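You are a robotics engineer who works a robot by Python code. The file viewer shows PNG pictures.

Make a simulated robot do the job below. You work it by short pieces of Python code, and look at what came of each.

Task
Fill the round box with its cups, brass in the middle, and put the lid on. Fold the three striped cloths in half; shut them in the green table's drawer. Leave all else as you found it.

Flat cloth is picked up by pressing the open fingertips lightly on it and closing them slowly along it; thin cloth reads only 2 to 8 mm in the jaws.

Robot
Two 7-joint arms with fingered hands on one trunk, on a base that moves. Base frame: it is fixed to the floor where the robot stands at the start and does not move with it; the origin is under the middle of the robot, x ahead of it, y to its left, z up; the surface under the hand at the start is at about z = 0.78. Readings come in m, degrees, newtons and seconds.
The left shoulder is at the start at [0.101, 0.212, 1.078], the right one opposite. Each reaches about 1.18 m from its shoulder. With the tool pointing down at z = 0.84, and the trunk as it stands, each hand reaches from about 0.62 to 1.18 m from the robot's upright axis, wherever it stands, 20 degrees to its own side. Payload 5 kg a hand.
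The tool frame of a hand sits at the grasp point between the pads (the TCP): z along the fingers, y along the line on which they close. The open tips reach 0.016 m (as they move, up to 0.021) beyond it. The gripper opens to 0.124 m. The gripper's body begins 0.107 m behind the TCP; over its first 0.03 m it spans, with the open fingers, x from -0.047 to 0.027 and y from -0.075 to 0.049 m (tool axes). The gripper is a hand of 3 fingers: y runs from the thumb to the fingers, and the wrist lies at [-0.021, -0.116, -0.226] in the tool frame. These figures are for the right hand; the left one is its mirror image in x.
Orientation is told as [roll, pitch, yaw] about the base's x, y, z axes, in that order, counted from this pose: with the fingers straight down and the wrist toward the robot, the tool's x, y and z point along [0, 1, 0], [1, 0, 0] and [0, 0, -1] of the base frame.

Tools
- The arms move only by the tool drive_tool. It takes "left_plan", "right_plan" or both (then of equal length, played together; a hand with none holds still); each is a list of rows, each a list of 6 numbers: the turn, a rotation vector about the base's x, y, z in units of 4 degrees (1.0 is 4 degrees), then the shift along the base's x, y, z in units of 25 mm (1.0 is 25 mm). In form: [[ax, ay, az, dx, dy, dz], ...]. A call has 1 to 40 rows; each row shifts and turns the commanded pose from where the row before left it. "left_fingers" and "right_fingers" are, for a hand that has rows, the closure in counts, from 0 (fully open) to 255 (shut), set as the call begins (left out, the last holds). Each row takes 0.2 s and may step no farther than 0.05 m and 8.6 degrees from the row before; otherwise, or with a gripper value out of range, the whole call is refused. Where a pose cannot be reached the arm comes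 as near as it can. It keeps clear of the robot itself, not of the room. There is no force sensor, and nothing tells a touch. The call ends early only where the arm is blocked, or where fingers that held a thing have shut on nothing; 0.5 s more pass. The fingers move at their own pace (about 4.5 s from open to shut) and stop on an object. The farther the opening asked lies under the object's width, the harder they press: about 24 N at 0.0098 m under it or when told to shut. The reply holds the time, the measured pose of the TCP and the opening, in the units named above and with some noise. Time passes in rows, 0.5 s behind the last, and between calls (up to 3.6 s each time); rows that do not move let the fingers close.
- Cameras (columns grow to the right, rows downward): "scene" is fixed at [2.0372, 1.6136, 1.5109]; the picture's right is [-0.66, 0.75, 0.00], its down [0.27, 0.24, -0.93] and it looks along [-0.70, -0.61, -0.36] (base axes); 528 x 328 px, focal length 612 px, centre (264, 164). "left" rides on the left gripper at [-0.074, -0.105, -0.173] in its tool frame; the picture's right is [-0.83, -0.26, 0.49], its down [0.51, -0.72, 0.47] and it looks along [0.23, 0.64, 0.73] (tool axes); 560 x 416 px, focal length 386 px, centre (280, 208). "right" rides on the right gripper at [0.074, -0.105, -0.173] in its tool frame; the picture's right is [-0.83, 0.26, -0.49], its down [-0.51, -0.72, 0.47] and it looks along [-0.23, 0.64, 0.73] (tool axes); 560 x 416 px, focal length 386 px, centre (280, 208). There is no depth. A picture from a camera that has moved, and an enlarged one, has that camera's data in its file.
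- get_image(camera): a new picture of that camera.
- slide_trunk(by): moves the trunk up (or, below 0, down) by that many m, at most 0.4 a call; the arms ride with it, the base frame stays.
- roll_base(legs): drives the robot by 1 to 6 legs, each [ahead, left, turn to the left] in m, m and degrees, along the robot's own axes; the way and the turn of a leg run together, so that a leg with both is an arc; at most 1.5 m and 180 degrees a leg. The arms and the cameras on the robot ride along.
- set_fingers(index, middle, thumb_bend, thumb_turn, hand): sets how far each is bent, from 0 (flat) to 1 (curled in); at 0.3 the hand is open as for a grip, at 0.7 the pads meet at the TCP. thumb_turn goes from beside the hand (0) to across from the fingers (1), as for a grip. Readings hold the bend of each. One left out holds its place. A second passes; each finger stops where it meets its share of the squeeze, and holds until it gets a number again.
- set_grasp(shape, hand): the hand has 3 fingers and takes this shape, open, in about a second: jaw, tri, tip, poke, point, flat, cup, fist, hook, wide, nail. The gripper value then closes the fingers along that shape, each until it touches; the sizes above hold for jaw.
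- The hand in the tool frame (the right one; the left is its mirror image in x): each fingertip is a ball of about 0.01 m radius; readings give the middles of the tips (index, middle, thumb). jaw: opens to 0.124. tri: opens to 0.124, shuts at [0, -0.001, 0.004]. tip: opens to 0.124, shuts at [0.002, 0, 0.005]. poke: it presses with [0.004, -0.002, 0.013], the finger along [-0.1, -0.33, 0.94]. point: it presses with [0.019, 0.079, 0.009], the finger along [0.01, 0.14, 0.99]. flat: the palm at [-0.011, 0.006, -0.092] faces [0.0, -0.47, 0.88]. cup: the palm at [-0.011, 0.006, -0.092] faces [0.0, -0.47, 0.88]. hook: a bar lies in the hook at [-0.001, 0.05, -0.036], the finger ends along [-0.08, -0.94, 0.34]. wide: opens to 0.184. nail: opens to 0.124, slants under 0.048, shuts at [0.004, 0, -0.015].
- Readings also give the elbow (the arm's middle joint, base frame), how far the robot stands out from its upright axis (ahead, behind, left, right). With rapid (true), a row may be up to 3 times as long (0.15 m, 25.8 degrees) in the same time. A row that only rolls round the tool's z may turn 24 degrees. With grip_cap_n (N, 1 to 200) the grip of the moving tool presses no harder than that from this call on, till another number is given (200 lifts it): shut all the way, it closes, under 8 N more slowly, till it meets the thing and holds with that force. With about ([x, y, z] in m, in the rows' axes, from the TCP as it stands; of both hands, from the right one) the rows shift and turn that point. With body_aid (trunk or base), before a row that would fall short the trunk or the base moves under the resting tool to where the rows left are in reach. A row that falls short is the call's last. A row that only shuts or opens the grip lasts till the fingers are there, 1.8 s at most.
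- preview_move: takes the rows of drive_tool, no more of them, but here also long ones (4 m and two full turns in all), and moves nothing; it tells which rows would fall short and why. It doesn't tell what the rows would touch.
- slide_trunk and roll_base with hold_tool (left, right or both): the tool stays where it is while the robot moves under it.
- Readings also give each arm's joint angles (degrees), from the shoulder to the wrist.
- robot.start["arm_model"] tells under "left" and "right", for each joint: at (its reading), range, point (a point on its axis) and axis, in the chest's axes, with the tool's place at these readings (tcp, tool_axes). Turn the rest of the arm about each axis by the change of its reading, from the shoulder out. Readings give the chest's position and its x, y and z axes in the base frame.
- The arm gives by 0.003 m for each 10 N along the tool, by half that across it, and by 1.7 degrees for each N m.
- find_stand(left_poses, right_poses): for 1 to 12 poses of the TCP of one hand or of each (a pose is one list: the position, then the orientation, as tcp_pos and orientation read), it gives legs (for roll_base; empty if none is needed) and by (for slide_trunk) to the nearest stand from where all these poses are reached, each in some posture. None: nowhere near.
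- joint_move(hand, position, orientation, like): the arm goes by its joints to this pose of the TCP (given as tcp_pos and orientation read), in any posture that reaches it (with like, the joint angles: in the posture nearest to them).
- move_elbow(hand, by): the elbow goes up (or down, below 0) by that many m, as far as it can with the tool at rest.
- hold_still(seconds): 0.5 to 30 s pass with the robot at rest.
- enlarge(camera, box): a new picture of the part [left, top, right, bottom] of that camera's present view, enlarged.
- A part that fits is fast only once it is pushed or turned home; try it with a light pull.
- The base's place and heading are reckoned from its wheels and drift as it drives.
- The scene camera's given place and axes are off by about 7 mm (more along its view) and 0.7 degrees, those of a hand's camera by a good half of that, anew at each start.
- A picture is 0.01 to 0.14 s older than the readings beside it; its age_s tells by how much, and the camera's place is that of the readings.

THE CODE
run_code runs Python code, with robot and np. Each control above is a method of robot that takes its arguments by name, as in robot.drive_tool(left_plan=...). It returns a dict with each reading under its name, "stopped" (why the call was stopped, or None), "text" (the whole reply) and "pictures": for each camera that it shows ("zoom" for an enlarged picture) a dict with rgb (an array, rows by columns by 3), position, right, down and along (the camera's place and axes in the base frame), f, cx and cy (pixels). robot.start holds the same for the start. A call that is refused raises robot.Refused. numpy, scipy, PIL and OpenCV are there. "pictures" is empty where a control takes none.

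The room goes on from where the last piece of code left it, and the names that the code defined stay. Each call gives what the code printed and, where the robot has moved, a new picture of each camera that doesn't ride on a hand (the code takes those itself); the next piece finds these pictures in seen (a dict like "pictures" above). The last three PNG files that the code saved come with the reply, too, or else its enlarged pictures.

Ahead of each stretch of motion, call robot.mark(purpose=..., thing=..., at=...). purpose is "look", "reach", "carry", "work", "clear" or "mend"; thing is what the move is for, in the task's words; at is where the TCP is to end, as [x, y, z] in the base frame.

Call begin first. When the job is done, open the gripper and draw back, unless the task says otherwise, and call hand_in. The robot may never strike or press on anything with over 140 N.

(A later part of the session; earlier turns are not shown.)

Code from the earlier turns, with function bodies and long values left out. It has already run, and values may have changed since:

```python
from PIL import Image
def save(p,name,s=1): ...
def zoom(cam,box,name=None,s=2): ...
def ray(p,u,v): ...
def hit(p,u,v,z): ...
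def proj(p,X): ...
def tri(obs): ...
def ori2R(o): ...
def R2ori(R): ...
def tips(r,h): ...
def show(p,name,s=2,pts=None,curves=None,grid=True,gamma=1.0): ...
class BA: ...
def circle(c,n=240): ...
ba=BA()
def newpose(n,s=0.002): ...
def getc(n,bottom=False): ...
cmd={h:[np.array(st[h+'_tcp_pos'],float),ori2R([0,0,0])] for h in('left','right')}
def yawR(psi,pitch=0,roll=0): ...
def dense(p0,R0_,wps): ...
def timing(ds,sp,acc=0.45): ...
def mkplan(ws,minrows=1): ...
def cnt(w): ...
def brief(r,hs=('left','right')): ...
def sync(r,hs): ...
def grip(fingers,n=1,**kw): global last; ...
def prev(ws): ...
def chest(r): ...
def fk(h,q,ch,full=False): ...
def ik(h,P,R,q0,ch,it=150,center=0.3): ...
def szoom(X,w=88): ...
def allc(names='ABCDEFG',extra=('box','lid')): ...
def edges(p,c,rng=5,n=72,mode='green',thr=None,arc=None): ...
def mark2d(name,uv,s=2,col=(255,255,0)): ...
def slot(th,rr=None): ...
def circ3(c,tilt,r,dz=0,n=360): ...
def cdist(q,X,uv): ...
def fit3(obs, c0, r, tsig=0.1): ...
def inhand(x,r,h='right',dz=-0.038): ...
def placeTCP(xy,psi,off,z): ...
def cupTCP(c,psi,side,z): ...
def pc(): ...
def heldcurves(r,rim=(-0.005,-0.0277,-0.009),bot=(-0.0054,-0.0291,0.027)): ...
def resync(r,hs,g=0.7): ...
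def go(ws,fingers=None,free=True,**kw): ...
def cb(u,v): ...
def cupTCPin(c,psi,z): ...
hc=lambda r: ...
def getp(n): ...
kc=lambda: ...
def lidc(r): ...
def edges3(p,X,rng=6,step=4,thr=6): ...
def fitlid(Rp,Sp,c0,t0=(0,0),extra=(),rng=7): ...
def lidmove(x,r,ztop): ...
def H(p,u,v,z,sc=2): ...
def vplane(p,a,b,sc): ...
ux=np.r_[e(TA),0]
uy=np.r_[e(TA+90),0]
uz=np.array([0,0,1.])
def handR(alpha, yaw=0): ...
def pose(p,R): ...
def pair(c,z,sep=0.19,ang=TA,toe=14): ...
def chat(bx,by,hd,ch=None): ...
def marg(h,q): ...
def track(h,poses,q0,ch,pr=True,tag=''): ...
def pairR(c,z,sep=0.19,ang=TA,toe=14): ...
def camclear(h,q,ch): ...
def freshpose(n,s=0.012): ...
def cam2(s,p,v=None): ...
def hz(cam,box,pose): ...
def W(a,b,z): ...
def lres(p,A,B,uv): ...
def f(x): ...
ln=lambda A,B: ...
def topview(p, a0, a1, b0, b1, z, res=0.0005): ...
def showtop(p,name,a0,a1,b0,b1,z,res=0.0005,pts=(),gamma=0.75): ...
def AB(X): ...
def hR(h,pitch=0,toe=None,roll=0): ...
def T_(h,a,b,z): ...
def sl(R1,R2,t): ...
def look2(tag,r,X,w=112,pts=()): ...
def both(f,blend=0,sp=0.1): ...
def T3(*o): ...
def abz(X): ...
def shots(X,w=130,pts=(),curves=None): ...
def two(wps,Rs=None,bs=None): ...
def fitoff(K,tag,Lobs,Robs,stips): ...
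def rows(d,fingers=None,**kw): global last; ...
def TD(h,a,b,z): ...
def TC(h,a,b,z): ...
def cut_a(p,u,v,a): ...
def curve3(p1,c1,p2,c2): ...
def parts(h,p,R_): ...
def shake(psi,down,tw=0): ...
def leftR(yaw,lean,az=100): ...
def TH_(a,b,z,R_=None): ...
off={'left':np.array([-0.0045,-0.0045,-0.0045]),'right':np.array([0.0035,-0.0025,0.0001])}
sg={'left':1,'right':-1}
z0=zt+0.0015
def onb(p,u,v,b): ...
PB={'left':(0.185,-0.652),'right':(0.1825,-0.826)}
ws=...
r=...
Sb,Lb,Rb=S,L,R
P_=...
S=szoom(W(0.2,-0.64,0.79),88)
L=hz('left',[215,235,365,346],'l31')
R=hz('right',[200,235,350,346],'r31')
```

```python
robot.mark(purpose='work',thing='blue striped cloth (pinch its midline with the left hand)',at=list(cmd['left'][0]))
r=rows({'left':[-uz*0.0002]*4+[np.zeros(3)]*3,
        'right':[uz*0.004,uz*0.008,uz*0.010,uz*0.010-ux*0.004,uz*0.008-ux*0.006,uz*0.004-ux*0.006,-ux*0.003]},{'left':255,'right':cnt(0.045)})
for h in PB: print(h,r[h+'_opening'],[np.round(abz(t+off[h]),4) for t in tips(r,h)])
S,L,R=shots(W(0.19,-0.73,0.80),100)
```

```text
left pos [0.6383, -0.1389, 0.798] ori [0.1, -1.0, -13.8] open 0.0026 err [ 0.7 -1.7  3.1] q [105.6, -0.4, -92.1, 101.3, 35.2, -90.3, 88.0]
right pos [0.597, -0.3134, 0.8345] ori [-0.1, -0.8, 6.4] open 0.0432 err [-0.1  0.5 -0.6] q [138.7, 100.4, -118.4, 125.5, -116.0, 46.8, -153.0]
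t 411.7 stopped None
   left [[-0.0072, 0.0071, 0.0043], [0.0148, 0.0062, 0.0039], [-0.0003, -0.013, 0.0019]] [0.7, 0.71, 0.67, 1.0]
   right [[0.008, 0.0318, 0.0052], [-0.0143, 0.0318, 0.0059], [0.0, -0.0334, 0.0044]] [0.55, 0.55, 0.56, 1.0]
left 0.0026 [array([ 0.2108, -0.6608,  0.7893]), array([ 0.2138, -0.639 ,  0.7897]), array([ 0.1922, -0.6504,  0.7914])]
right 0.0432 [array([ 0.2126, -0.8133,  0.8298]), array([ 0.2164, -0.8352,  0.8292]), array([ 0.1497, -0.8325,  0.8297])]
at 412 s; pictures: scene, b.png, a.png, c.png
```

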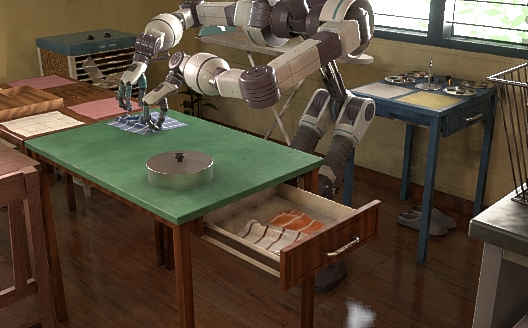

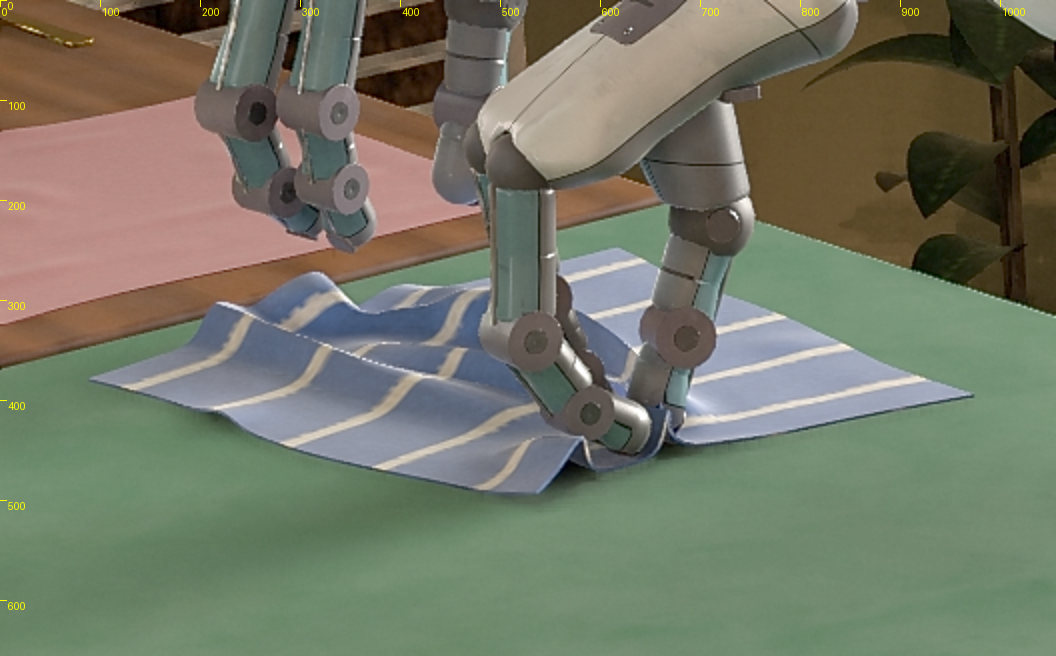

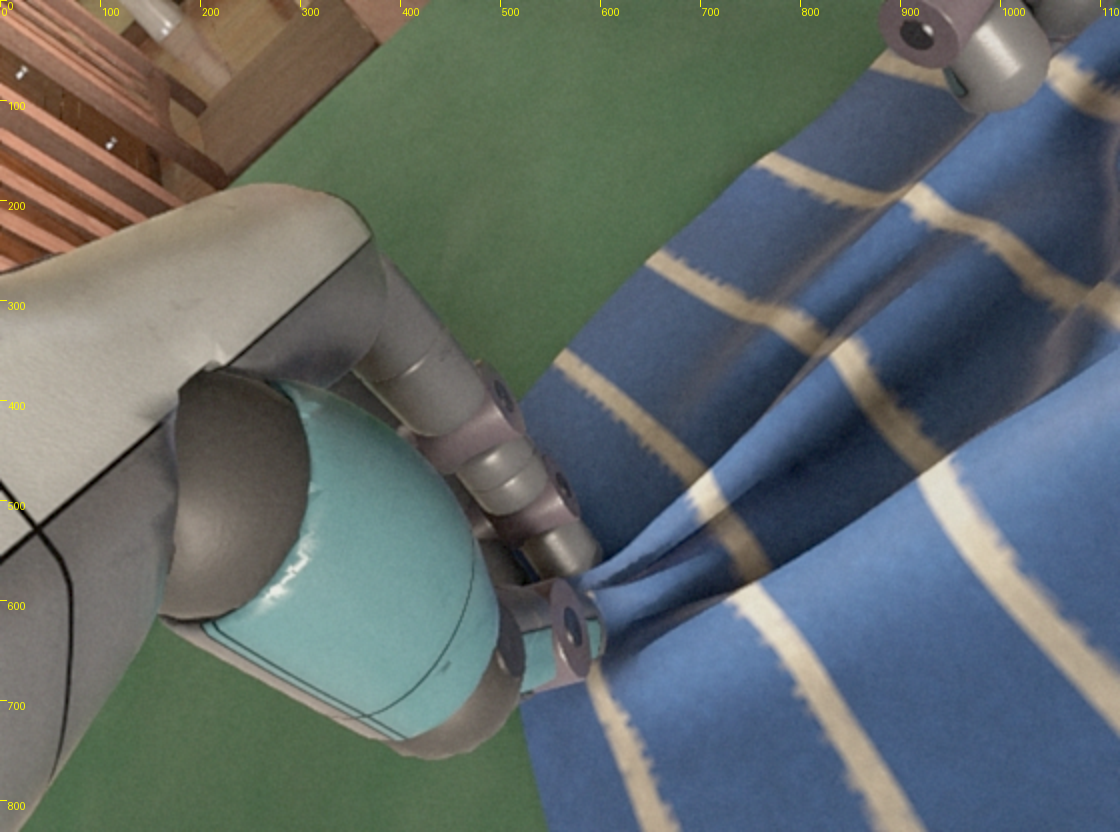

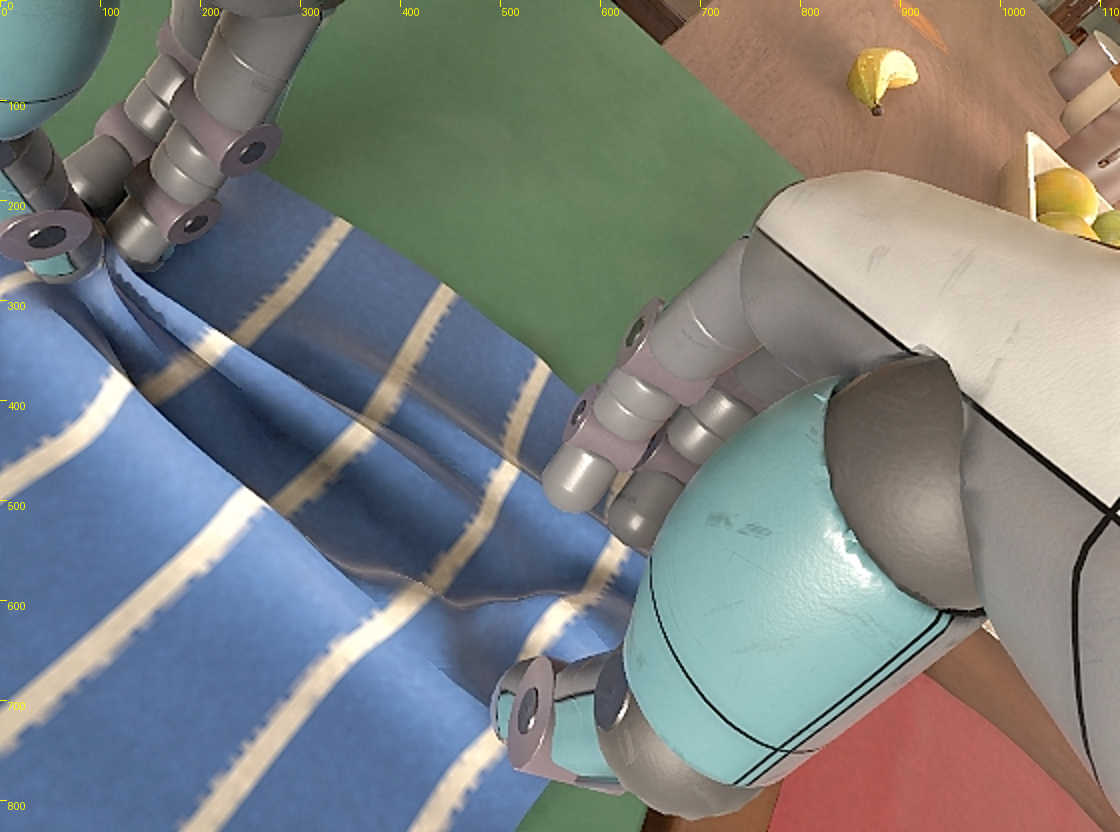

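```python
robot.mark(purpose='work',thing='blue striped cloth (raise its midline)',at=list(cmd['left'][0]+[0,0,0.065]))
r=rows({'left':[uz*z_-ux*x_ for z_,x_ in zip([0.004,0.005,0.007,0.009,0.01,0.01,0.01,0.008,0.004],[0,0.001,0.002,0.002,0.002,0.002,0.002,0.002,0.001])]+[np.zeros(3)]})
for h in PB: print(h,r[h+'_opening'],[np.round(abz(t+off[h]),4) for t in tips(r,h)])
S,L,R=shots(W(0.19,-0.73,0.81),100)
```

```text
left pos [0.6238, -0.1368, 0.8613] ori [0.2, -0.9, -13.7] open 0.0028 err [ 0.1 -0.4 -0.6] q [109.0, -0.9, -87.9, 104.9, 39.4, -95.7, 87.8]
t 413.9 stopped None
   left [[-0.0052, 0.0069, 0.0039], [0.0148, 0.0062, 0.0039], [0.0008, -0.0131, 0.0021]] [0.7, 0.71, 0.67, 1.0]
left 0.0028 [array([ 0.1963, -0.6576,  0.853 ]), array([ 0.1991, -0.6377,  0.853 ]), array([ 0.1776, -0.6481,  0.8545])]
right 0.0432 [array([ 0.213 , -0.8131,  0.8293]), array([ 0.2169, -0.8351,  0.8286]), array([ 0.1502, -0.8323,  0.8293])]
at 414 s; pictures: scene, b.png, a.png, c.png
```

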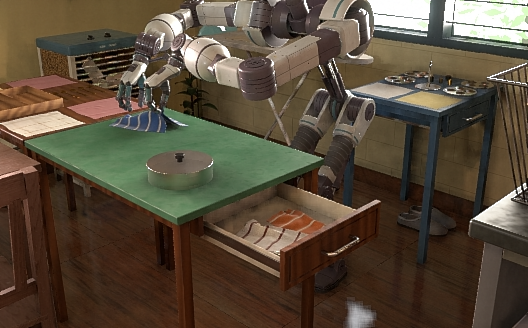

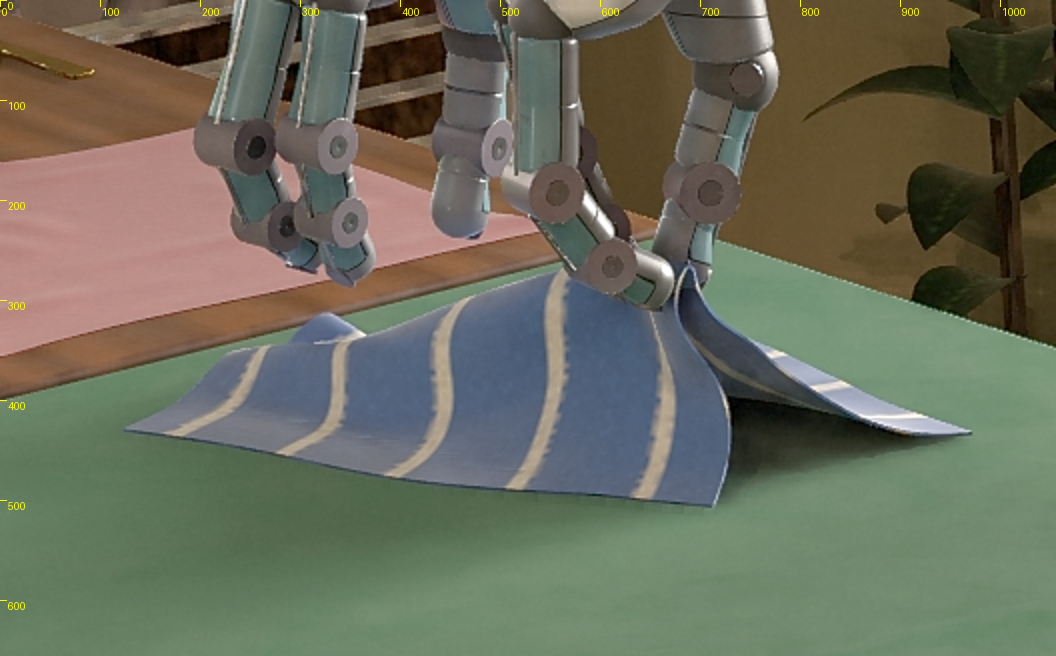

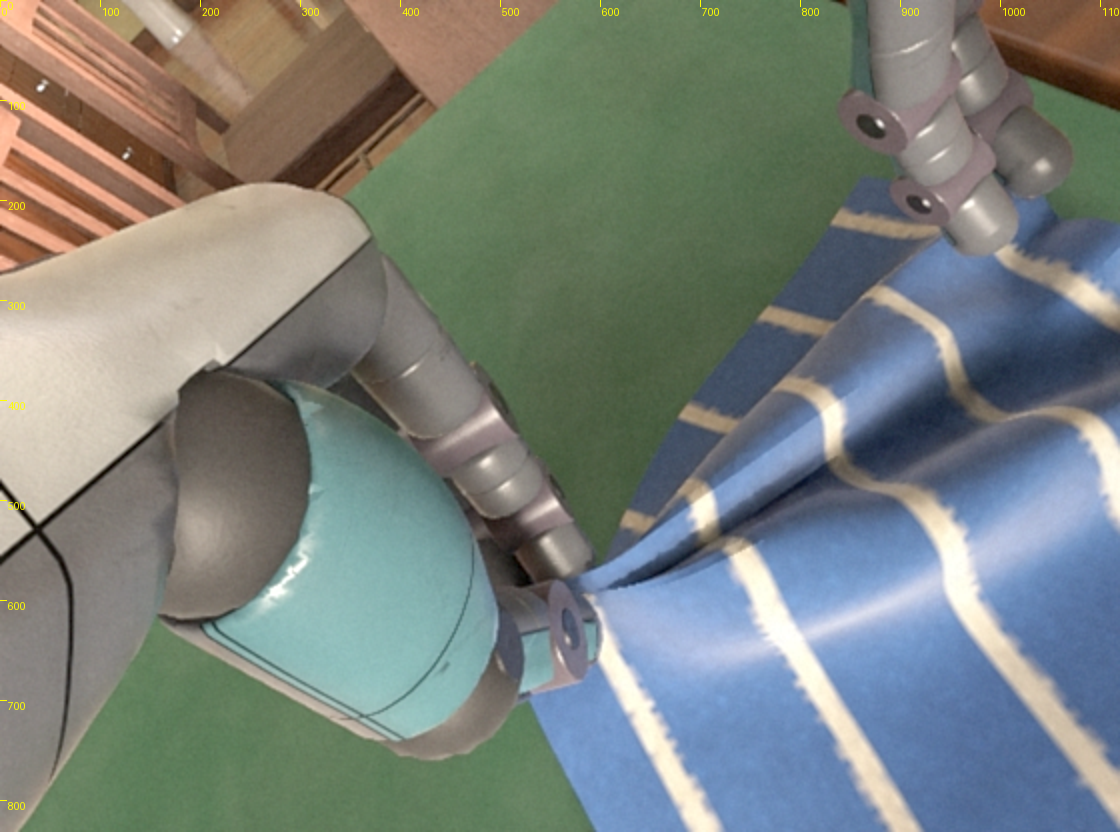

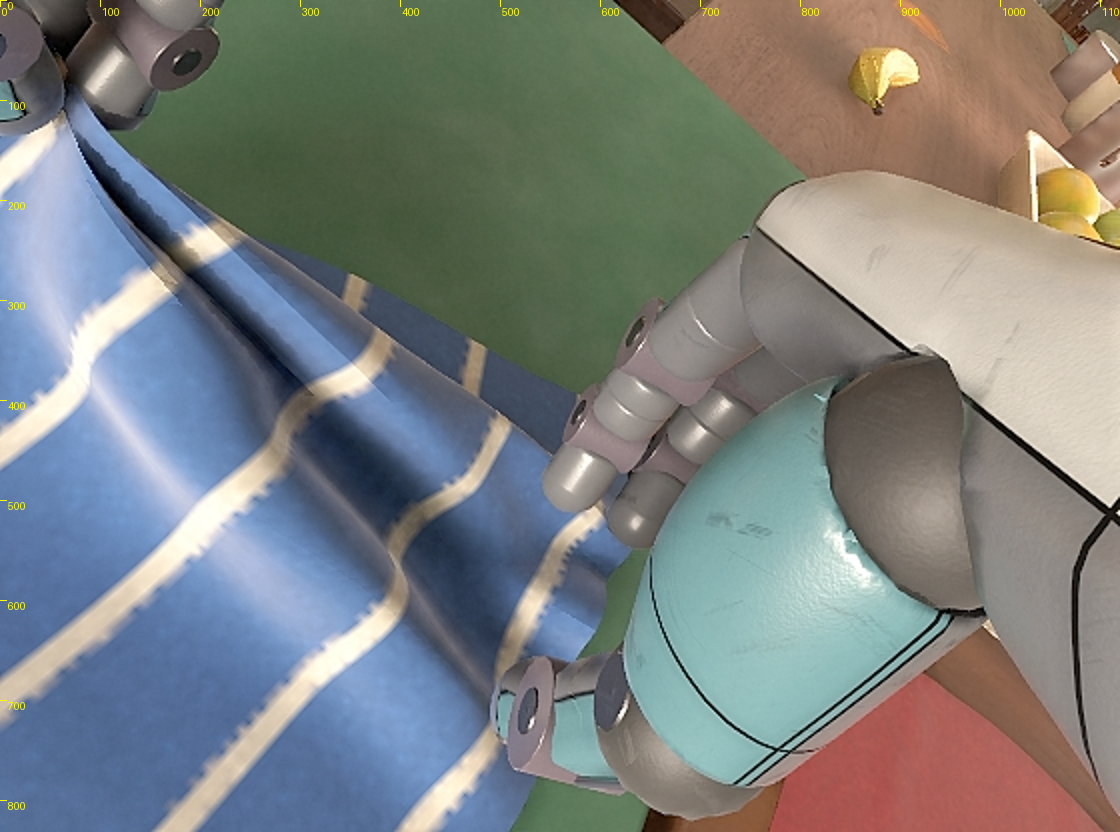

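```python
Sb,Lb,Rb=S,L,R
for nm,(u,v) in dict(NL=(971,433),FL=(713,506),FR=(124,430),n1=(925,418),f1=(645,498),f2=(515,488),f3=(393,476),f4=(285,455),f5=(175,435)).items(): print(nm,np.round(abz(H(Sb,u,v,z0)),4))
for nm,o in {'f3':[(Lb,682,410),(Rb,358,277),(Sb,393,476)],'f4':[(Lb,762,314),(Rb,478,342),(Sb,285,455)],'f5':[(Lb,836,216),(Sb,175,435)],
  'B2':[(Lb,695,485),(Rb,228,232)],'B3':[(Lb,790,383),(Rb,385,338)],'B4':[(Lb,872,292),(Rb,503,418)],
  'T4':[(Lb,985,412),(Rb,415,520)],'A4':[(Lb,1075,418),(Rb,400,585)],'A3':[(Lb,905,490),(Rb,283,440)],'A2':[(Lb,733,543),(Rb,165,280)]}.items():
    X,er=T3(*o); print(nm,np.round(abz(X),4),er)
```

```text
NL [ 0.0919 -0.598   0.7798]
FL [ 0.2091 -0.5988  0.7798]
FR [ 0.3065 -0.8267  0.7798]
n1 [ 0.0924 -0.6243  0.7798]
f1 [ 0.2205 -0.6236  0.7798]
f2 [ 0.2461 -0.6665  0.7798]
f3 [ 0.2686 -0.7097  0.7798]
f4 [ 0.282  -0.7586  0.7798]
f5 [ 0.2967 -0.8079  0.7798]
f3 [ 0.2682 -0.7112  0.7793] [0.8 1.2 0.5]
f4 [ 0.2812 -0.7611  0.7792] [1.  1.4 0.7]
f5 [ 0.2965 -0.8093  0.7799] [0.8 0.8]
B2 [ 0.1959 -0.6992  0.8419] [0.6 0.6]
B3 [ 0.2196 -0.742   0.8187] [0.8 0.8]
B4 [ 0.2405 -0.7868  0.8004] [0. 0.]
T4 [ 0.1869 -0.7822  0.795 ] [3.8 3.8]
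A4 [ 0.1607 -0.7893  0.8118] [1.9 1.9]
A3 [ 0.1676 -0.7427  0.8231] [1.8 1.8]
A2 [ 0.1777 -0.6975  0.835 ] [0.3 0.3]
at 414 s; pictures: none, as the robot has not moved
```

```python
print('s4'); curve3(Lb,[(872,292),(915,310),(945,340),(960,385),(985,412),(1020,416),(1060,413),(1090,430),(1112,470),(1118,500)],Rb,[(503,418),(488,455),(460,490),(420,515),(400,545),(400,580),(395,605),(360,635),(315,670),(270,722),(220,778),(180,828)])
print('s5'); curve3(Lb,[(1003,255),(1030,267),(1070,285),(1100,303),(1118,315)],Rb,[(600,513),(575,535),(550,572),(525,620),(507,660),(500,700),(490,745),(450,785),(410,828)])
R=hz('right',[170,220,350,354],'r31'); show(ba.cam(R),'c.png',gamma=0.6)
S=szoom(W(0.2,-0.80,0.80),88); show(ba.cam(S),'b.png',gamma=0.6)
showtop(Rb,'a.png',0.05,0.32,-0.89,-0.59,0.80,res=0.0004)
```

```text
s4
(872, 292) [503. 418.] [ 0.2405 -0.7868  0.8004] [0. 0.]
(915, 310) [489. 454.] [ 0.2219 -0.7895  0.8035] [0.2 0.2]
(945, 340) [462. 487.] [ 0.2094 -0.7895  0.7977] [0. 0.]
(960, 385) [422. 514.] [ 0.1997 -0.7848  0.7861] [0. 0.]
(985, 412) [400. 545.] [ 0.1911 -0.7856  0.7776] [0.1 0.1]
(1020, 416) [400. 570.] [ 0.1812 -0.79    0.7824] [0.1 0.1]
(1060, 413) [398. 590.] [ 0.1668 -0.7913  0.8006] [0. 0.]
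(1090, 430) [383. 615.] [ 0.1575 -0.7918  0.8022] [0. 0.]
(1112, 470) [346. 646.] [ 0.1479 -0.7891  0.7953] [0.1 0.1]
(1118, 500) [323. 664.] [ 0.1445 -0.7877  0.7834] [0.1 0.1]
s5
(1003, 255) [570. 542.] [ 0.2402 -0.8377  0.7686] [0. 0.]
(1030, 267) [558. 560.] [ 0.2235 -0.8342  0.7782] [0.1 0.1]
(1070, 285) [541. 589.] [ 0.2042 -0.8315  0.7865] [0. 0.]
(1100, 303) [528. 615.] [ 0.1933 -0.8316  0.7864] [0.2 0.2]
(1118, 315) [518. 635.] [ 0.1884 -0.8334  0.7818] [0.1 0.1]
at 414 s; pictures: c.png, b.png, a.png
```

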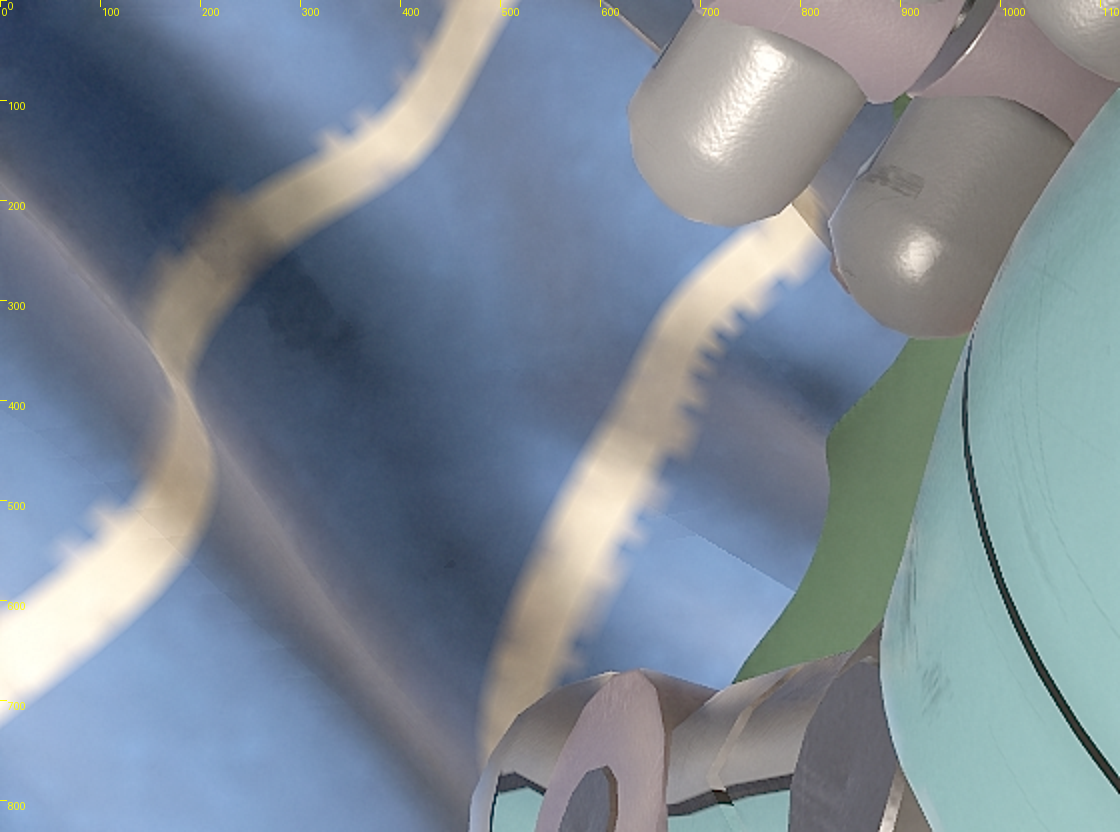

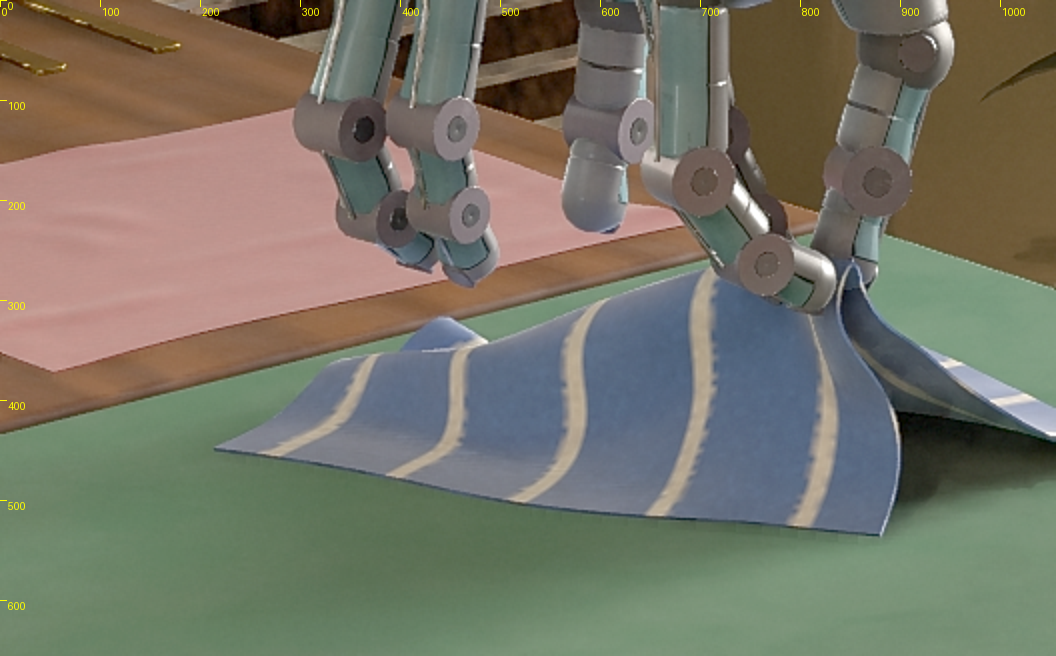

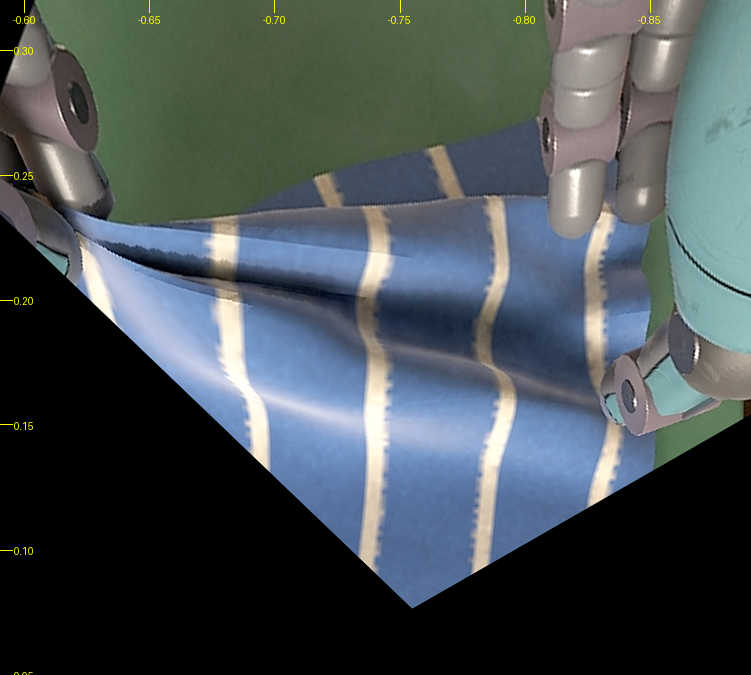

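```python
Sz,Rz=S,R
Lz=hz('left',[440,70,560,159],'l31'); show(ba.cam(Lz),'a.png',gamma=0.6)
edgeR=[(910,338),(885,370),(850,410),(826,440),(828,480),(826,520),(815,560),(795,595),(765,635),(735,680)]
for q in [(443,318),(425,325),(405,350),(465,327),(486,342),(345,358),(325,366)]:
    print(q); curve3(Sz,[q],Rz,edgeR)
X,er=T3((Sz,372,355),(Rz,805,205)); print('B5',abz(X),er)
```

```text
(443, 318)
(443, 318) [801. 585.] [ 0.1998 -0.8518  0.7956] [0. 0.]
(425, 325)
(425, 325) [823. 533.] [ 0.2071 -0.8519  0.7948] [0. 0.]
(405, 350)
(405, 350) [826. 518.] [ 0.2141 -0.8545  0.787 ] [0. 0.]
(465, 327)
(465, 327) [746. 664.] [ 0.1915 -0.8518  0.7906] [0. 0.]
(486, 342)
(486, 342) [735. 680.] [ 0.1882 -0.8502  0.7868] [3.5 3.5]
(345, 358)
(345, 358) [905. 344.] [ 0.2381 -0.8535  0.7898] [0. 0.]
(325, 366)
(325, 366) [910. 338.] [ 0.2432 -0.856   0.7867] [1.4 1.4]
B5 [ 0.2403 -0.8332  0.7957] [0. 0.]
at 414 s; pictures: a.png
```

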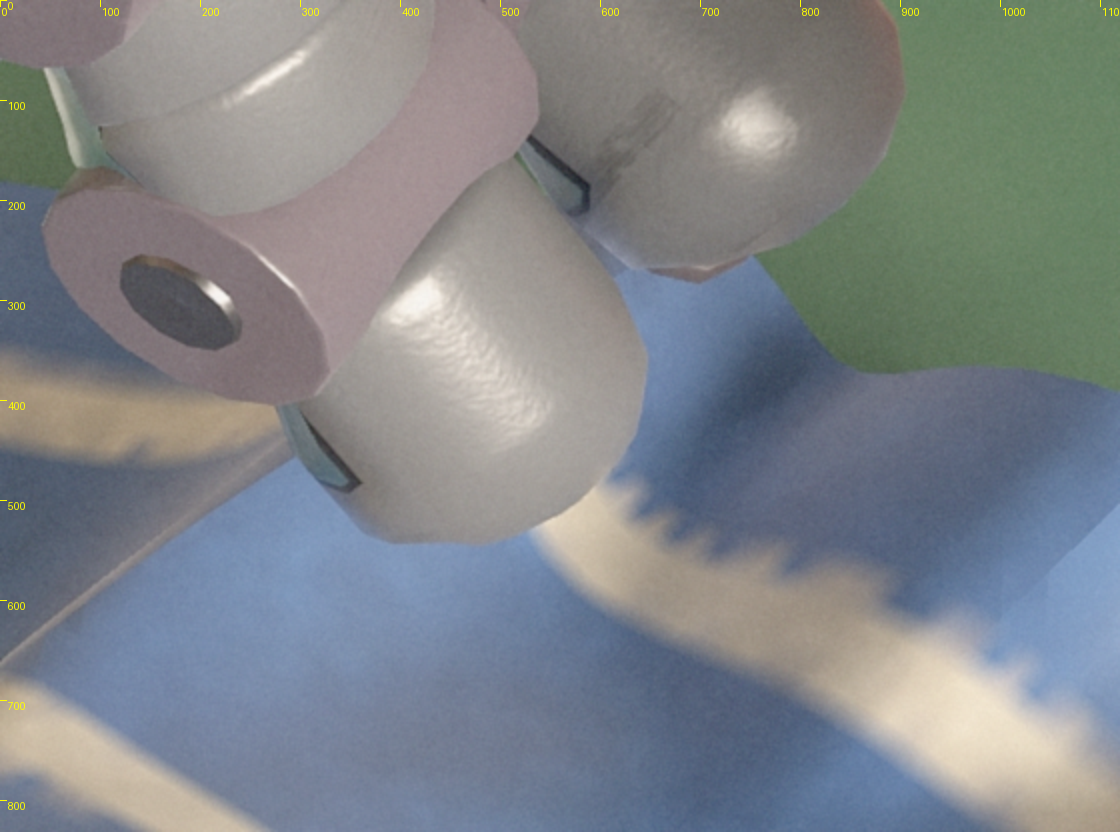

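```python
RPn=hR('right',-20)
thp=np.array([0.0,-0.028,0.004])
def THp(a,b,z,R_=RPn): return W(a,b,z)-off['right']-R_@thp
wsR=[(THp(0.181,-0.842,0.812),RPn,0.005,0.08),(THp(0.183,-0.843,0.7945),None,0.002,0.04),(THp(0.183,-0.843,0.7885),None,0,0.018)]
print([np.round(abz(w[0]+off['right']),4) for w in wsR]); print(parts('right',wsR[-1][0],RPn),parts('left',*cmd['left']))
print(np.round(abz(cmd['left'][0]+off['left']),4))
pr=prev({'right':wsR})
if 'every row is in reach' in pr['text']:
    robot.mark(purpose='work',thing='blue striped cloth (hold down the end of its midline)',at=list(wsR[-1][0]))
    r=go({'right':wsR},{'right':cnt(0.033)},free=False)
    print(r['right_fingertips'],[np.round(abz(t+off['right']),4) for t in tips(r,'right')])
    S,L,R=shots(W(0.19,-0.75,0.82),100)
```

```text
[array([ 0.2055, -0.8371,  0.8252]), array([ 0.2075, -0.8381,  0.8077]), array([ 0.2075, -0.8381,  0.8017])]
{'cam': array([ 0.039, -0.784,  0.924]), 'wrist': array([ 0.026, -0.879,  0.976]), 'thenar_out': array([ 0.114, -0.885,  0.906]), 'knuck_out': array([ 0.22 , -0.868,  0.902])} {'cam': array([ 0.071, -0.705,  1.029]), 'wrist': array([ 0.076, -0.61 ,  1.082]), 'thenar_out': array([ 0.136, -0.604,  0.987]), 'knuck_out': array([ 0.235, -0.622,  0.948])}
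[ 0.1902 -0.6508  0.8574]
every row is in reach
right fingertips at the last pose, as now bent (base frame): [[0.652, -0.314, 0.807], [0.655, -0.337, 0.808], [0.592, -0.33, 0.786]]
right pos [0.6207, -0.3254, 0.8022] ori [-3.6, -19.5, 7.0] open 0.0344 err [-0.5  1.   0.6] q [140.4, 104.5, -130.7, 125.6, -151.3, 25.8, -131.5]
t 416.7 stopped None
[[0.0073, 0.0259, 0.0054], [-0.015, 0.0258, 0.0055], [0.0003, -0.0268, 0.0031]] [array([ 0.2316, -0.8255,  0.8054]), array([ 0.2352, -0.8475,  0.8066]), array([ 0.1831, -0.8415,  0.7904])]
at 417 s; pictures: scene, b.png, a.png, c.png
```

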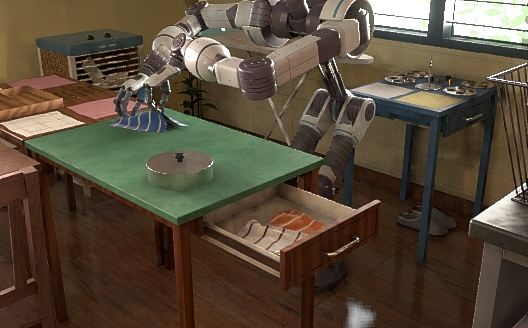

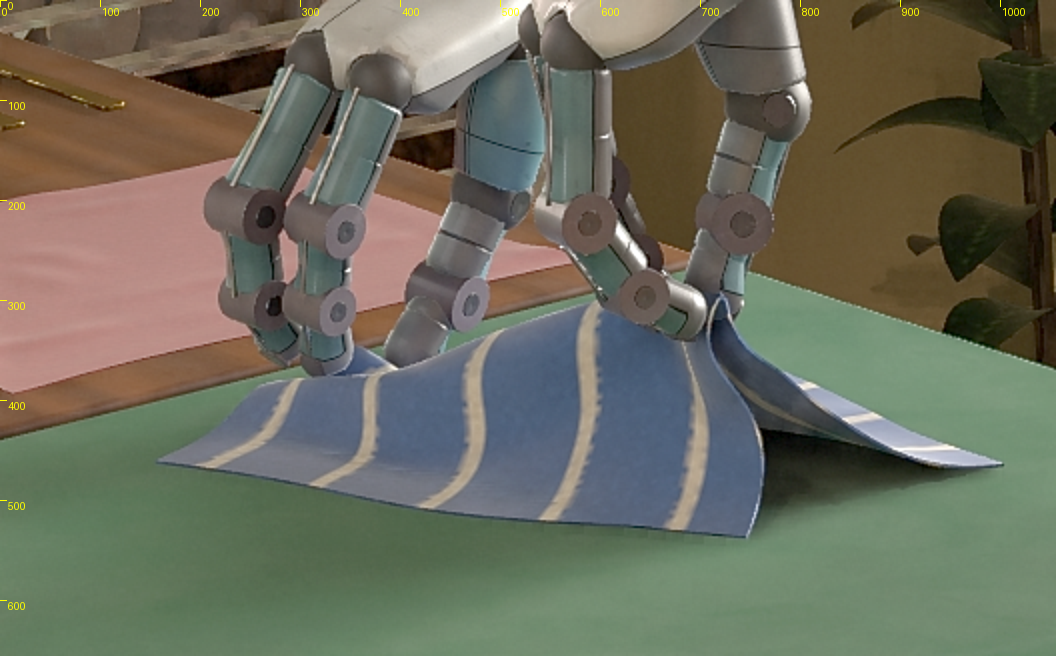

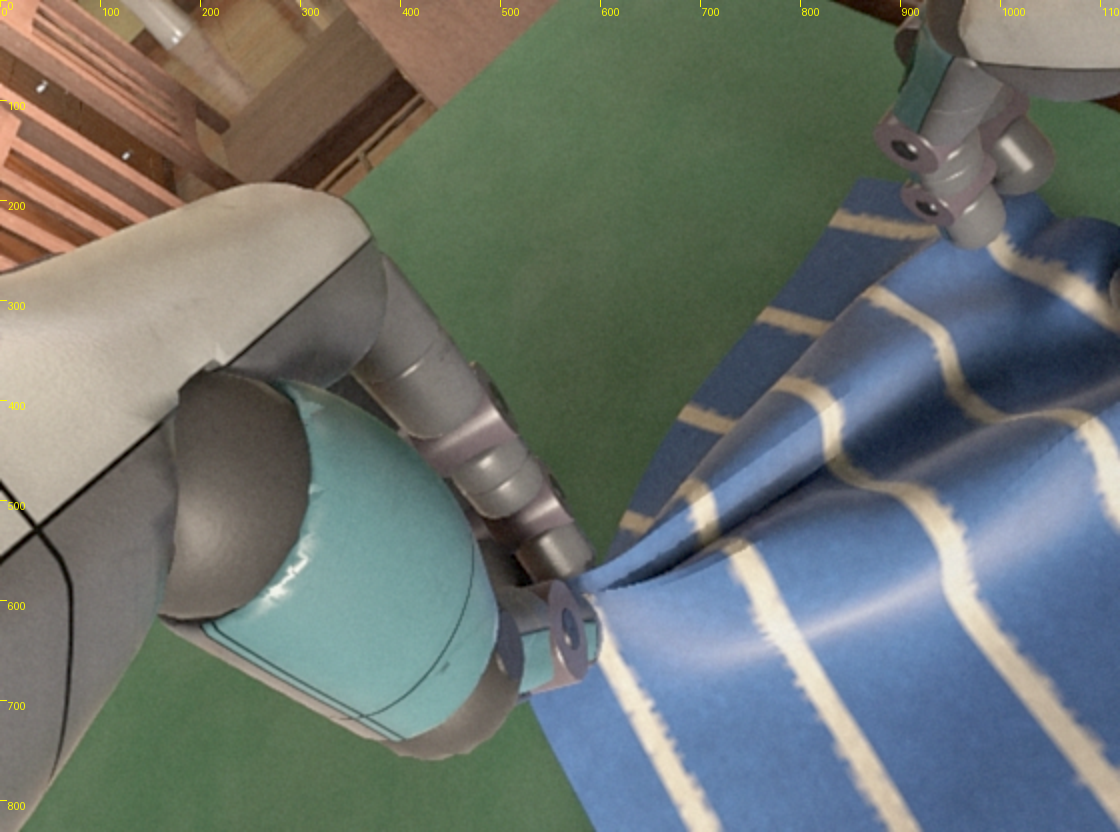

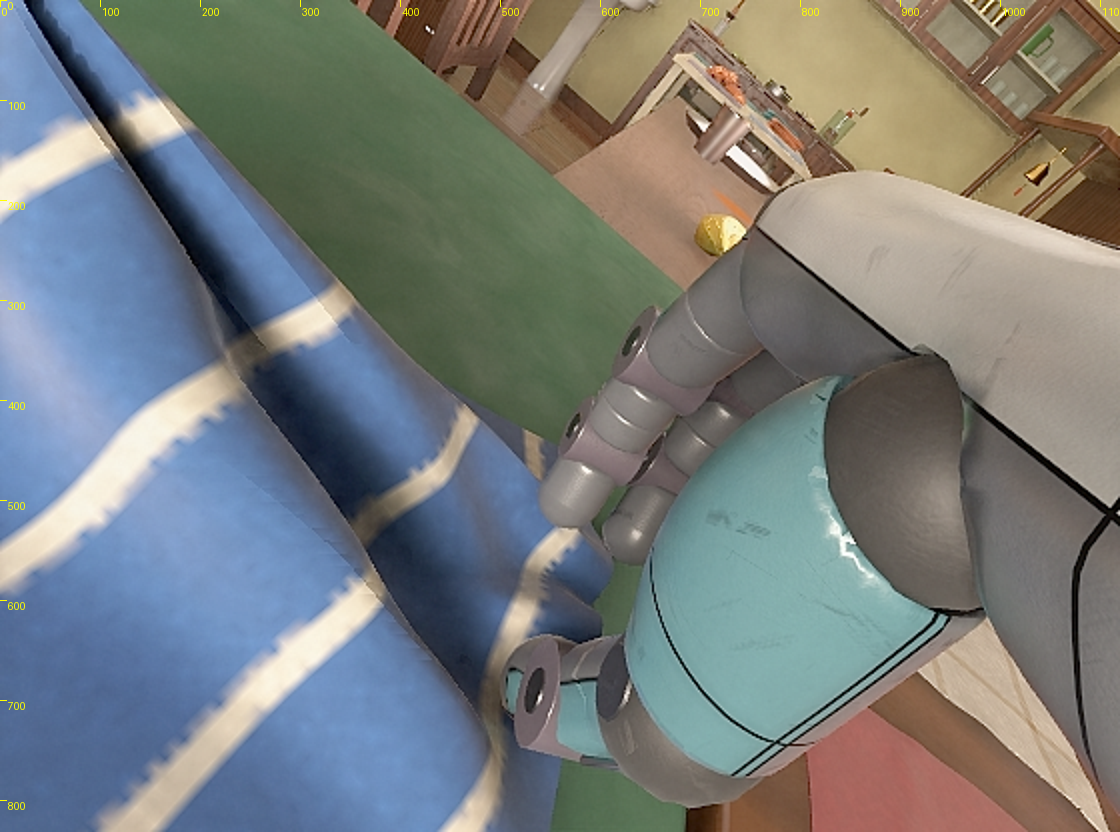

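```python
robot.mark(purpose='work',thing='blue striped cloth (draw its midline taut)',at=list(cmd['left'][0]-0.003*ux-0.019*uy+0.05*uz))
dL=[np.zeros(3)]+[-ux*0.0004-uy*y_+uz*z_ for y_,z_ in zip([0.0005,0.0015,0.0025,0.003,0.0035,0.0035,0.003,0.0015],[0.003,0.006,0.008,0.008,0.008,0.008,0.006,0.003])]+[np.zeros(3)]
dR=[-uz*0.002]+[np.zeros(3)]*9
r=rows({'left':dL,'right':dR})
for h in PB: print(h,r[h+'_opening'],[np.round(abz(t+off[h]),4) for t in tips(r,h)])
S,L,R=shots(W(0.19,-0.75,0.83),100)
```

```text
left pos [0.6201, -0.1559, 0.9116] ori [0.2, -1.0, -13.7] open 0.0028 err [ 0.8 -0.8 -0.3] q [115.1, -3.5, -87.0, 103.2, 45.5, -96.0, 89.2]
right pos [0.6207, -0.3252, 0.8029] ori [-3.7, -19.3, 7.1] open 0.0326 err [-0.5  1.2  3.3] q [140.0, 104.3, -130.1, 125.6, -150.6, 26.0, -131.9]
t 419.4 stopped None
   left [[-0.0052, 0.0069, 0.0039], [0.0148, 0.0062, 0.0039], [0.0008, -0.0131, 0.0021]] [0.7, 0.71, 0.67, 1.0]
   right [[0.0073, 0.0259, 0.0054], [-0.015, 0.0258, 0.0055], [0.0, -0.0273, 0.0039]] [0.59, 0.59, 0.6, 1.0]
left 0.0028 [array([ 0.1938, -0.6769,  0.9033]), array([ 0.1966, -0.657 ,  0.9034]), array([ 0.1752, -0.6674,  0.9048])]
right 0.0326 [array([ 0.2316, -0.8252,  0.806 ]), array([ 0.2352, -0.8472,  0.8073]), array([ 0.183 , -0.8417,  0.7903])]
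at 420 s; pictures: scene, b.png, a.png, c.png
```

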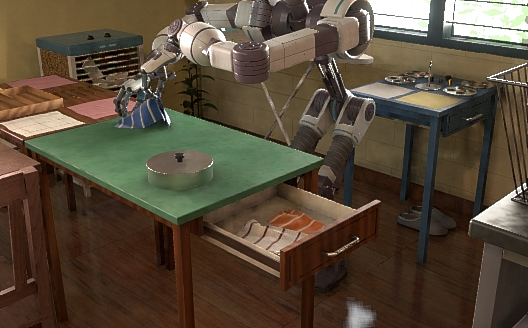

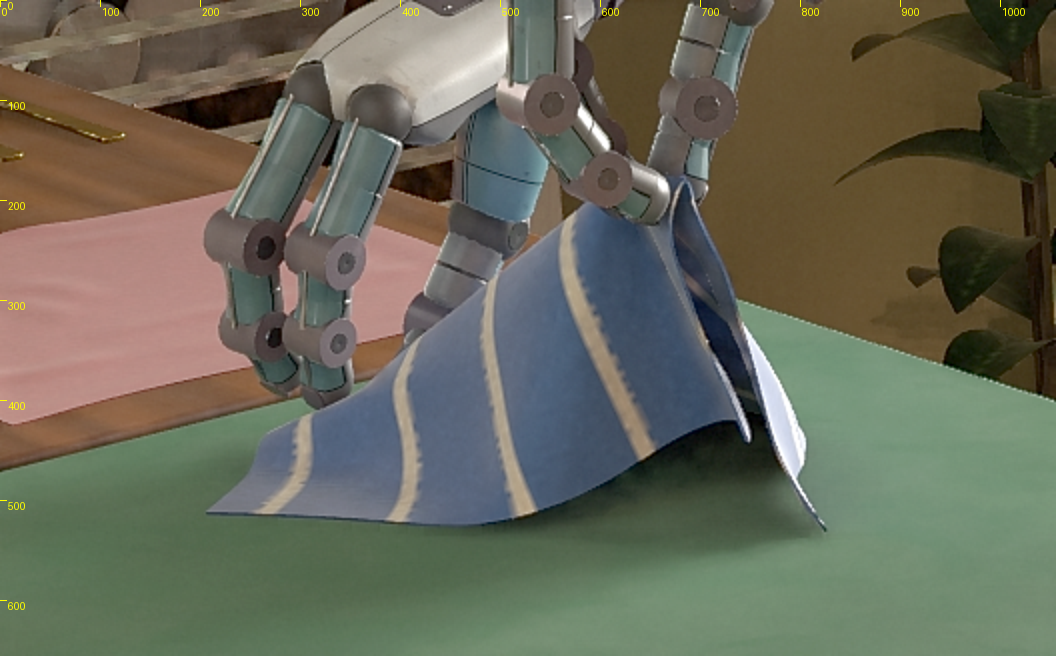

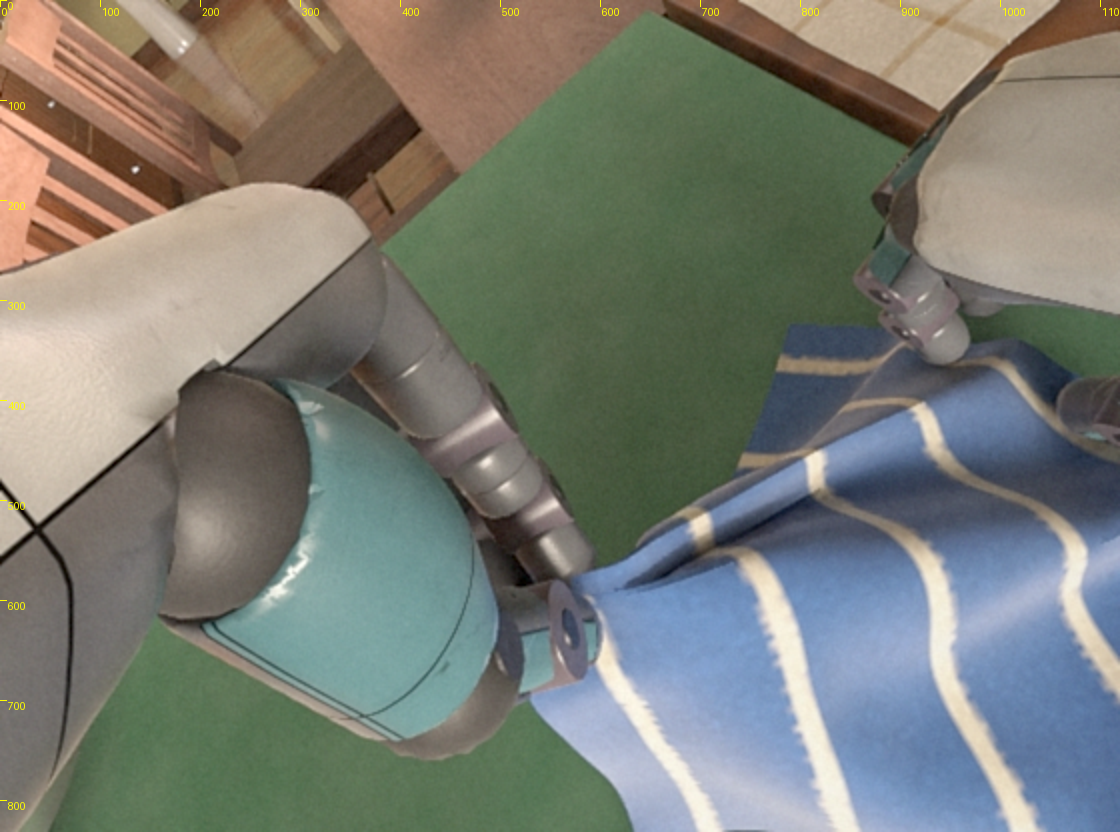

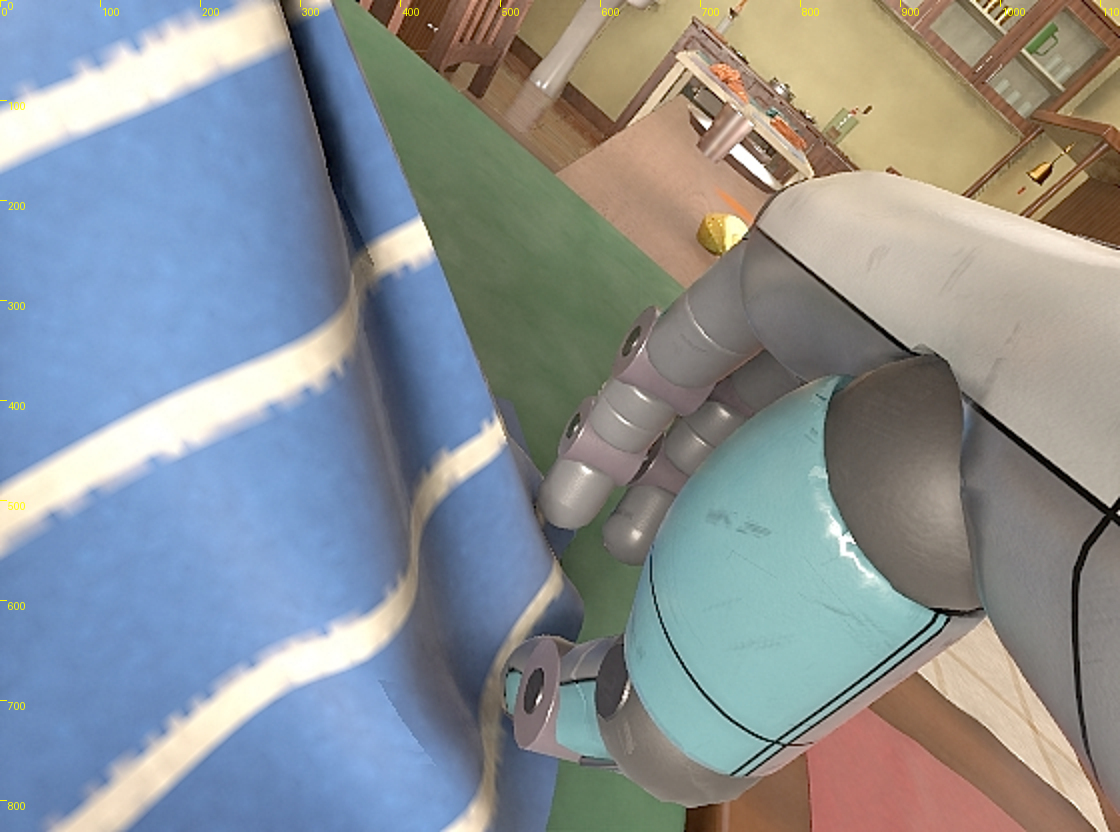

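```python
Sb,Lb,Rb=S,L,R
print('s4'); curve3(Lb,[(845,406),(880,401),(915,407),(930,440),(950,467),(990,487),(1040,510),(1072,545),(1072,590),(1085,635),(1115,685)],Rb,[(500,428),(470,455),(440,475),(420,510),(413,560),(400,605),(365,635),(300,665),(230,712),(150,775),(90,825)])
print('s3'); curve3(Lb,[(815,457),(818,490),(850,513),(900,535),(930,565),(942,620),(945,680),(975,745),(1015,820)],Rb,[(425,235),(375,258),(357,285),(350,330),(320,358),(250,390),(150,435),(60,490),(0,520)])
for nm,(u,v) in dict(FR=(206,513),f5=(268,514),f4=(398,521)).items(): print(nm,np.round(abz(H(Sb,u,v,z0)),4))
print('FR L',np.round(abz(H(Lb,790,325,z0)),4),'f5',np.round(abz(H(Lb,778,365,z0)),4))
```

```text
s4
(845, 406) [382. 620.] [ 0.3941 -0.8313  0.5457] [0. 0.]
(880, 401) [464. 459.] [ 0.2383 -0.7944  0.789 ] [0.1 0.1]
(915, 407) [488. 439.] [ 0.2113 -0.7943  0.8173] [0. 0.]
(930, 440) [450. 469.] [ 0.2018 -0.7911  0.8094] [0.1 0.1]
(950, 467) [380. 622.] [ 0.2266 -0.808   0.7251] [0. 0.]
(990, 487) [385. 618.] [ 0.1937 -0.8037  0.7631] [0. 0.]
(1040, 510) [437. 480.] [ 0.1487 -0.788   0.8444] [0. 0.]
(1072, 545) [362. 636.] [ 0.1477 -0.7966  0.805 ] [0.1 0.1]
(1072, 590) [283. 677.] [ 0.1409 -0.7895  0.7909] [0. 0.]
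(1085, 635) [204. 732.] [ 0.1312 -0.7845  0.778 ] [0.1 0.1]
(1115, 685) [118. 802.] [ 0.1162 -0.7805  0.7723] [0.1 0.1]
s3
(815, 457) [412. 241.] [ 0.2    -0.7526  0.852 ] [0.1 0.1]
(818, 490) [340. 339.] [ 0.2103 -0.7495  0.8138] [0.1 0.1]
(850, 513) [324. 354.] [ 0.1933 -0.7518  0.8191] [0. 0.]
(900, 535) [326. 353.] [ 0.1698 -0.7567  0.836 ] [0. 0.]
(930, 565) [296. 369.] [ 0.1563 -0.7567  0.8387] [0.1 0.1]
(942, 620) [197. 414.] [ 0.1456 -0.7495  0.8266] [0. 0.]
(945, 680) [ 71. 483.] [ 0.1376 -0.7396  0.8041] [0. 0.]
(975, 745) [  0. 520.] [ 0.1208 -0.7364  0.8057] [3.5 3.5]
(1015, 820) [  0. 520.] [ 0.1026 -0.7378  0.8266] [11.1 11.1]
FR [ 0.3065 -0.7932  0.7798]
f5 [ 0.2914 -0.7758  0.7798]
f4 [ 0.2631 -0.7345  0.7798]
FR L [ 0.3052 -0.7952  0.7798] f5 [ 0.291  -0.7778  0.7798]
at 420 s; pictures: none, as the robot has not moved
```

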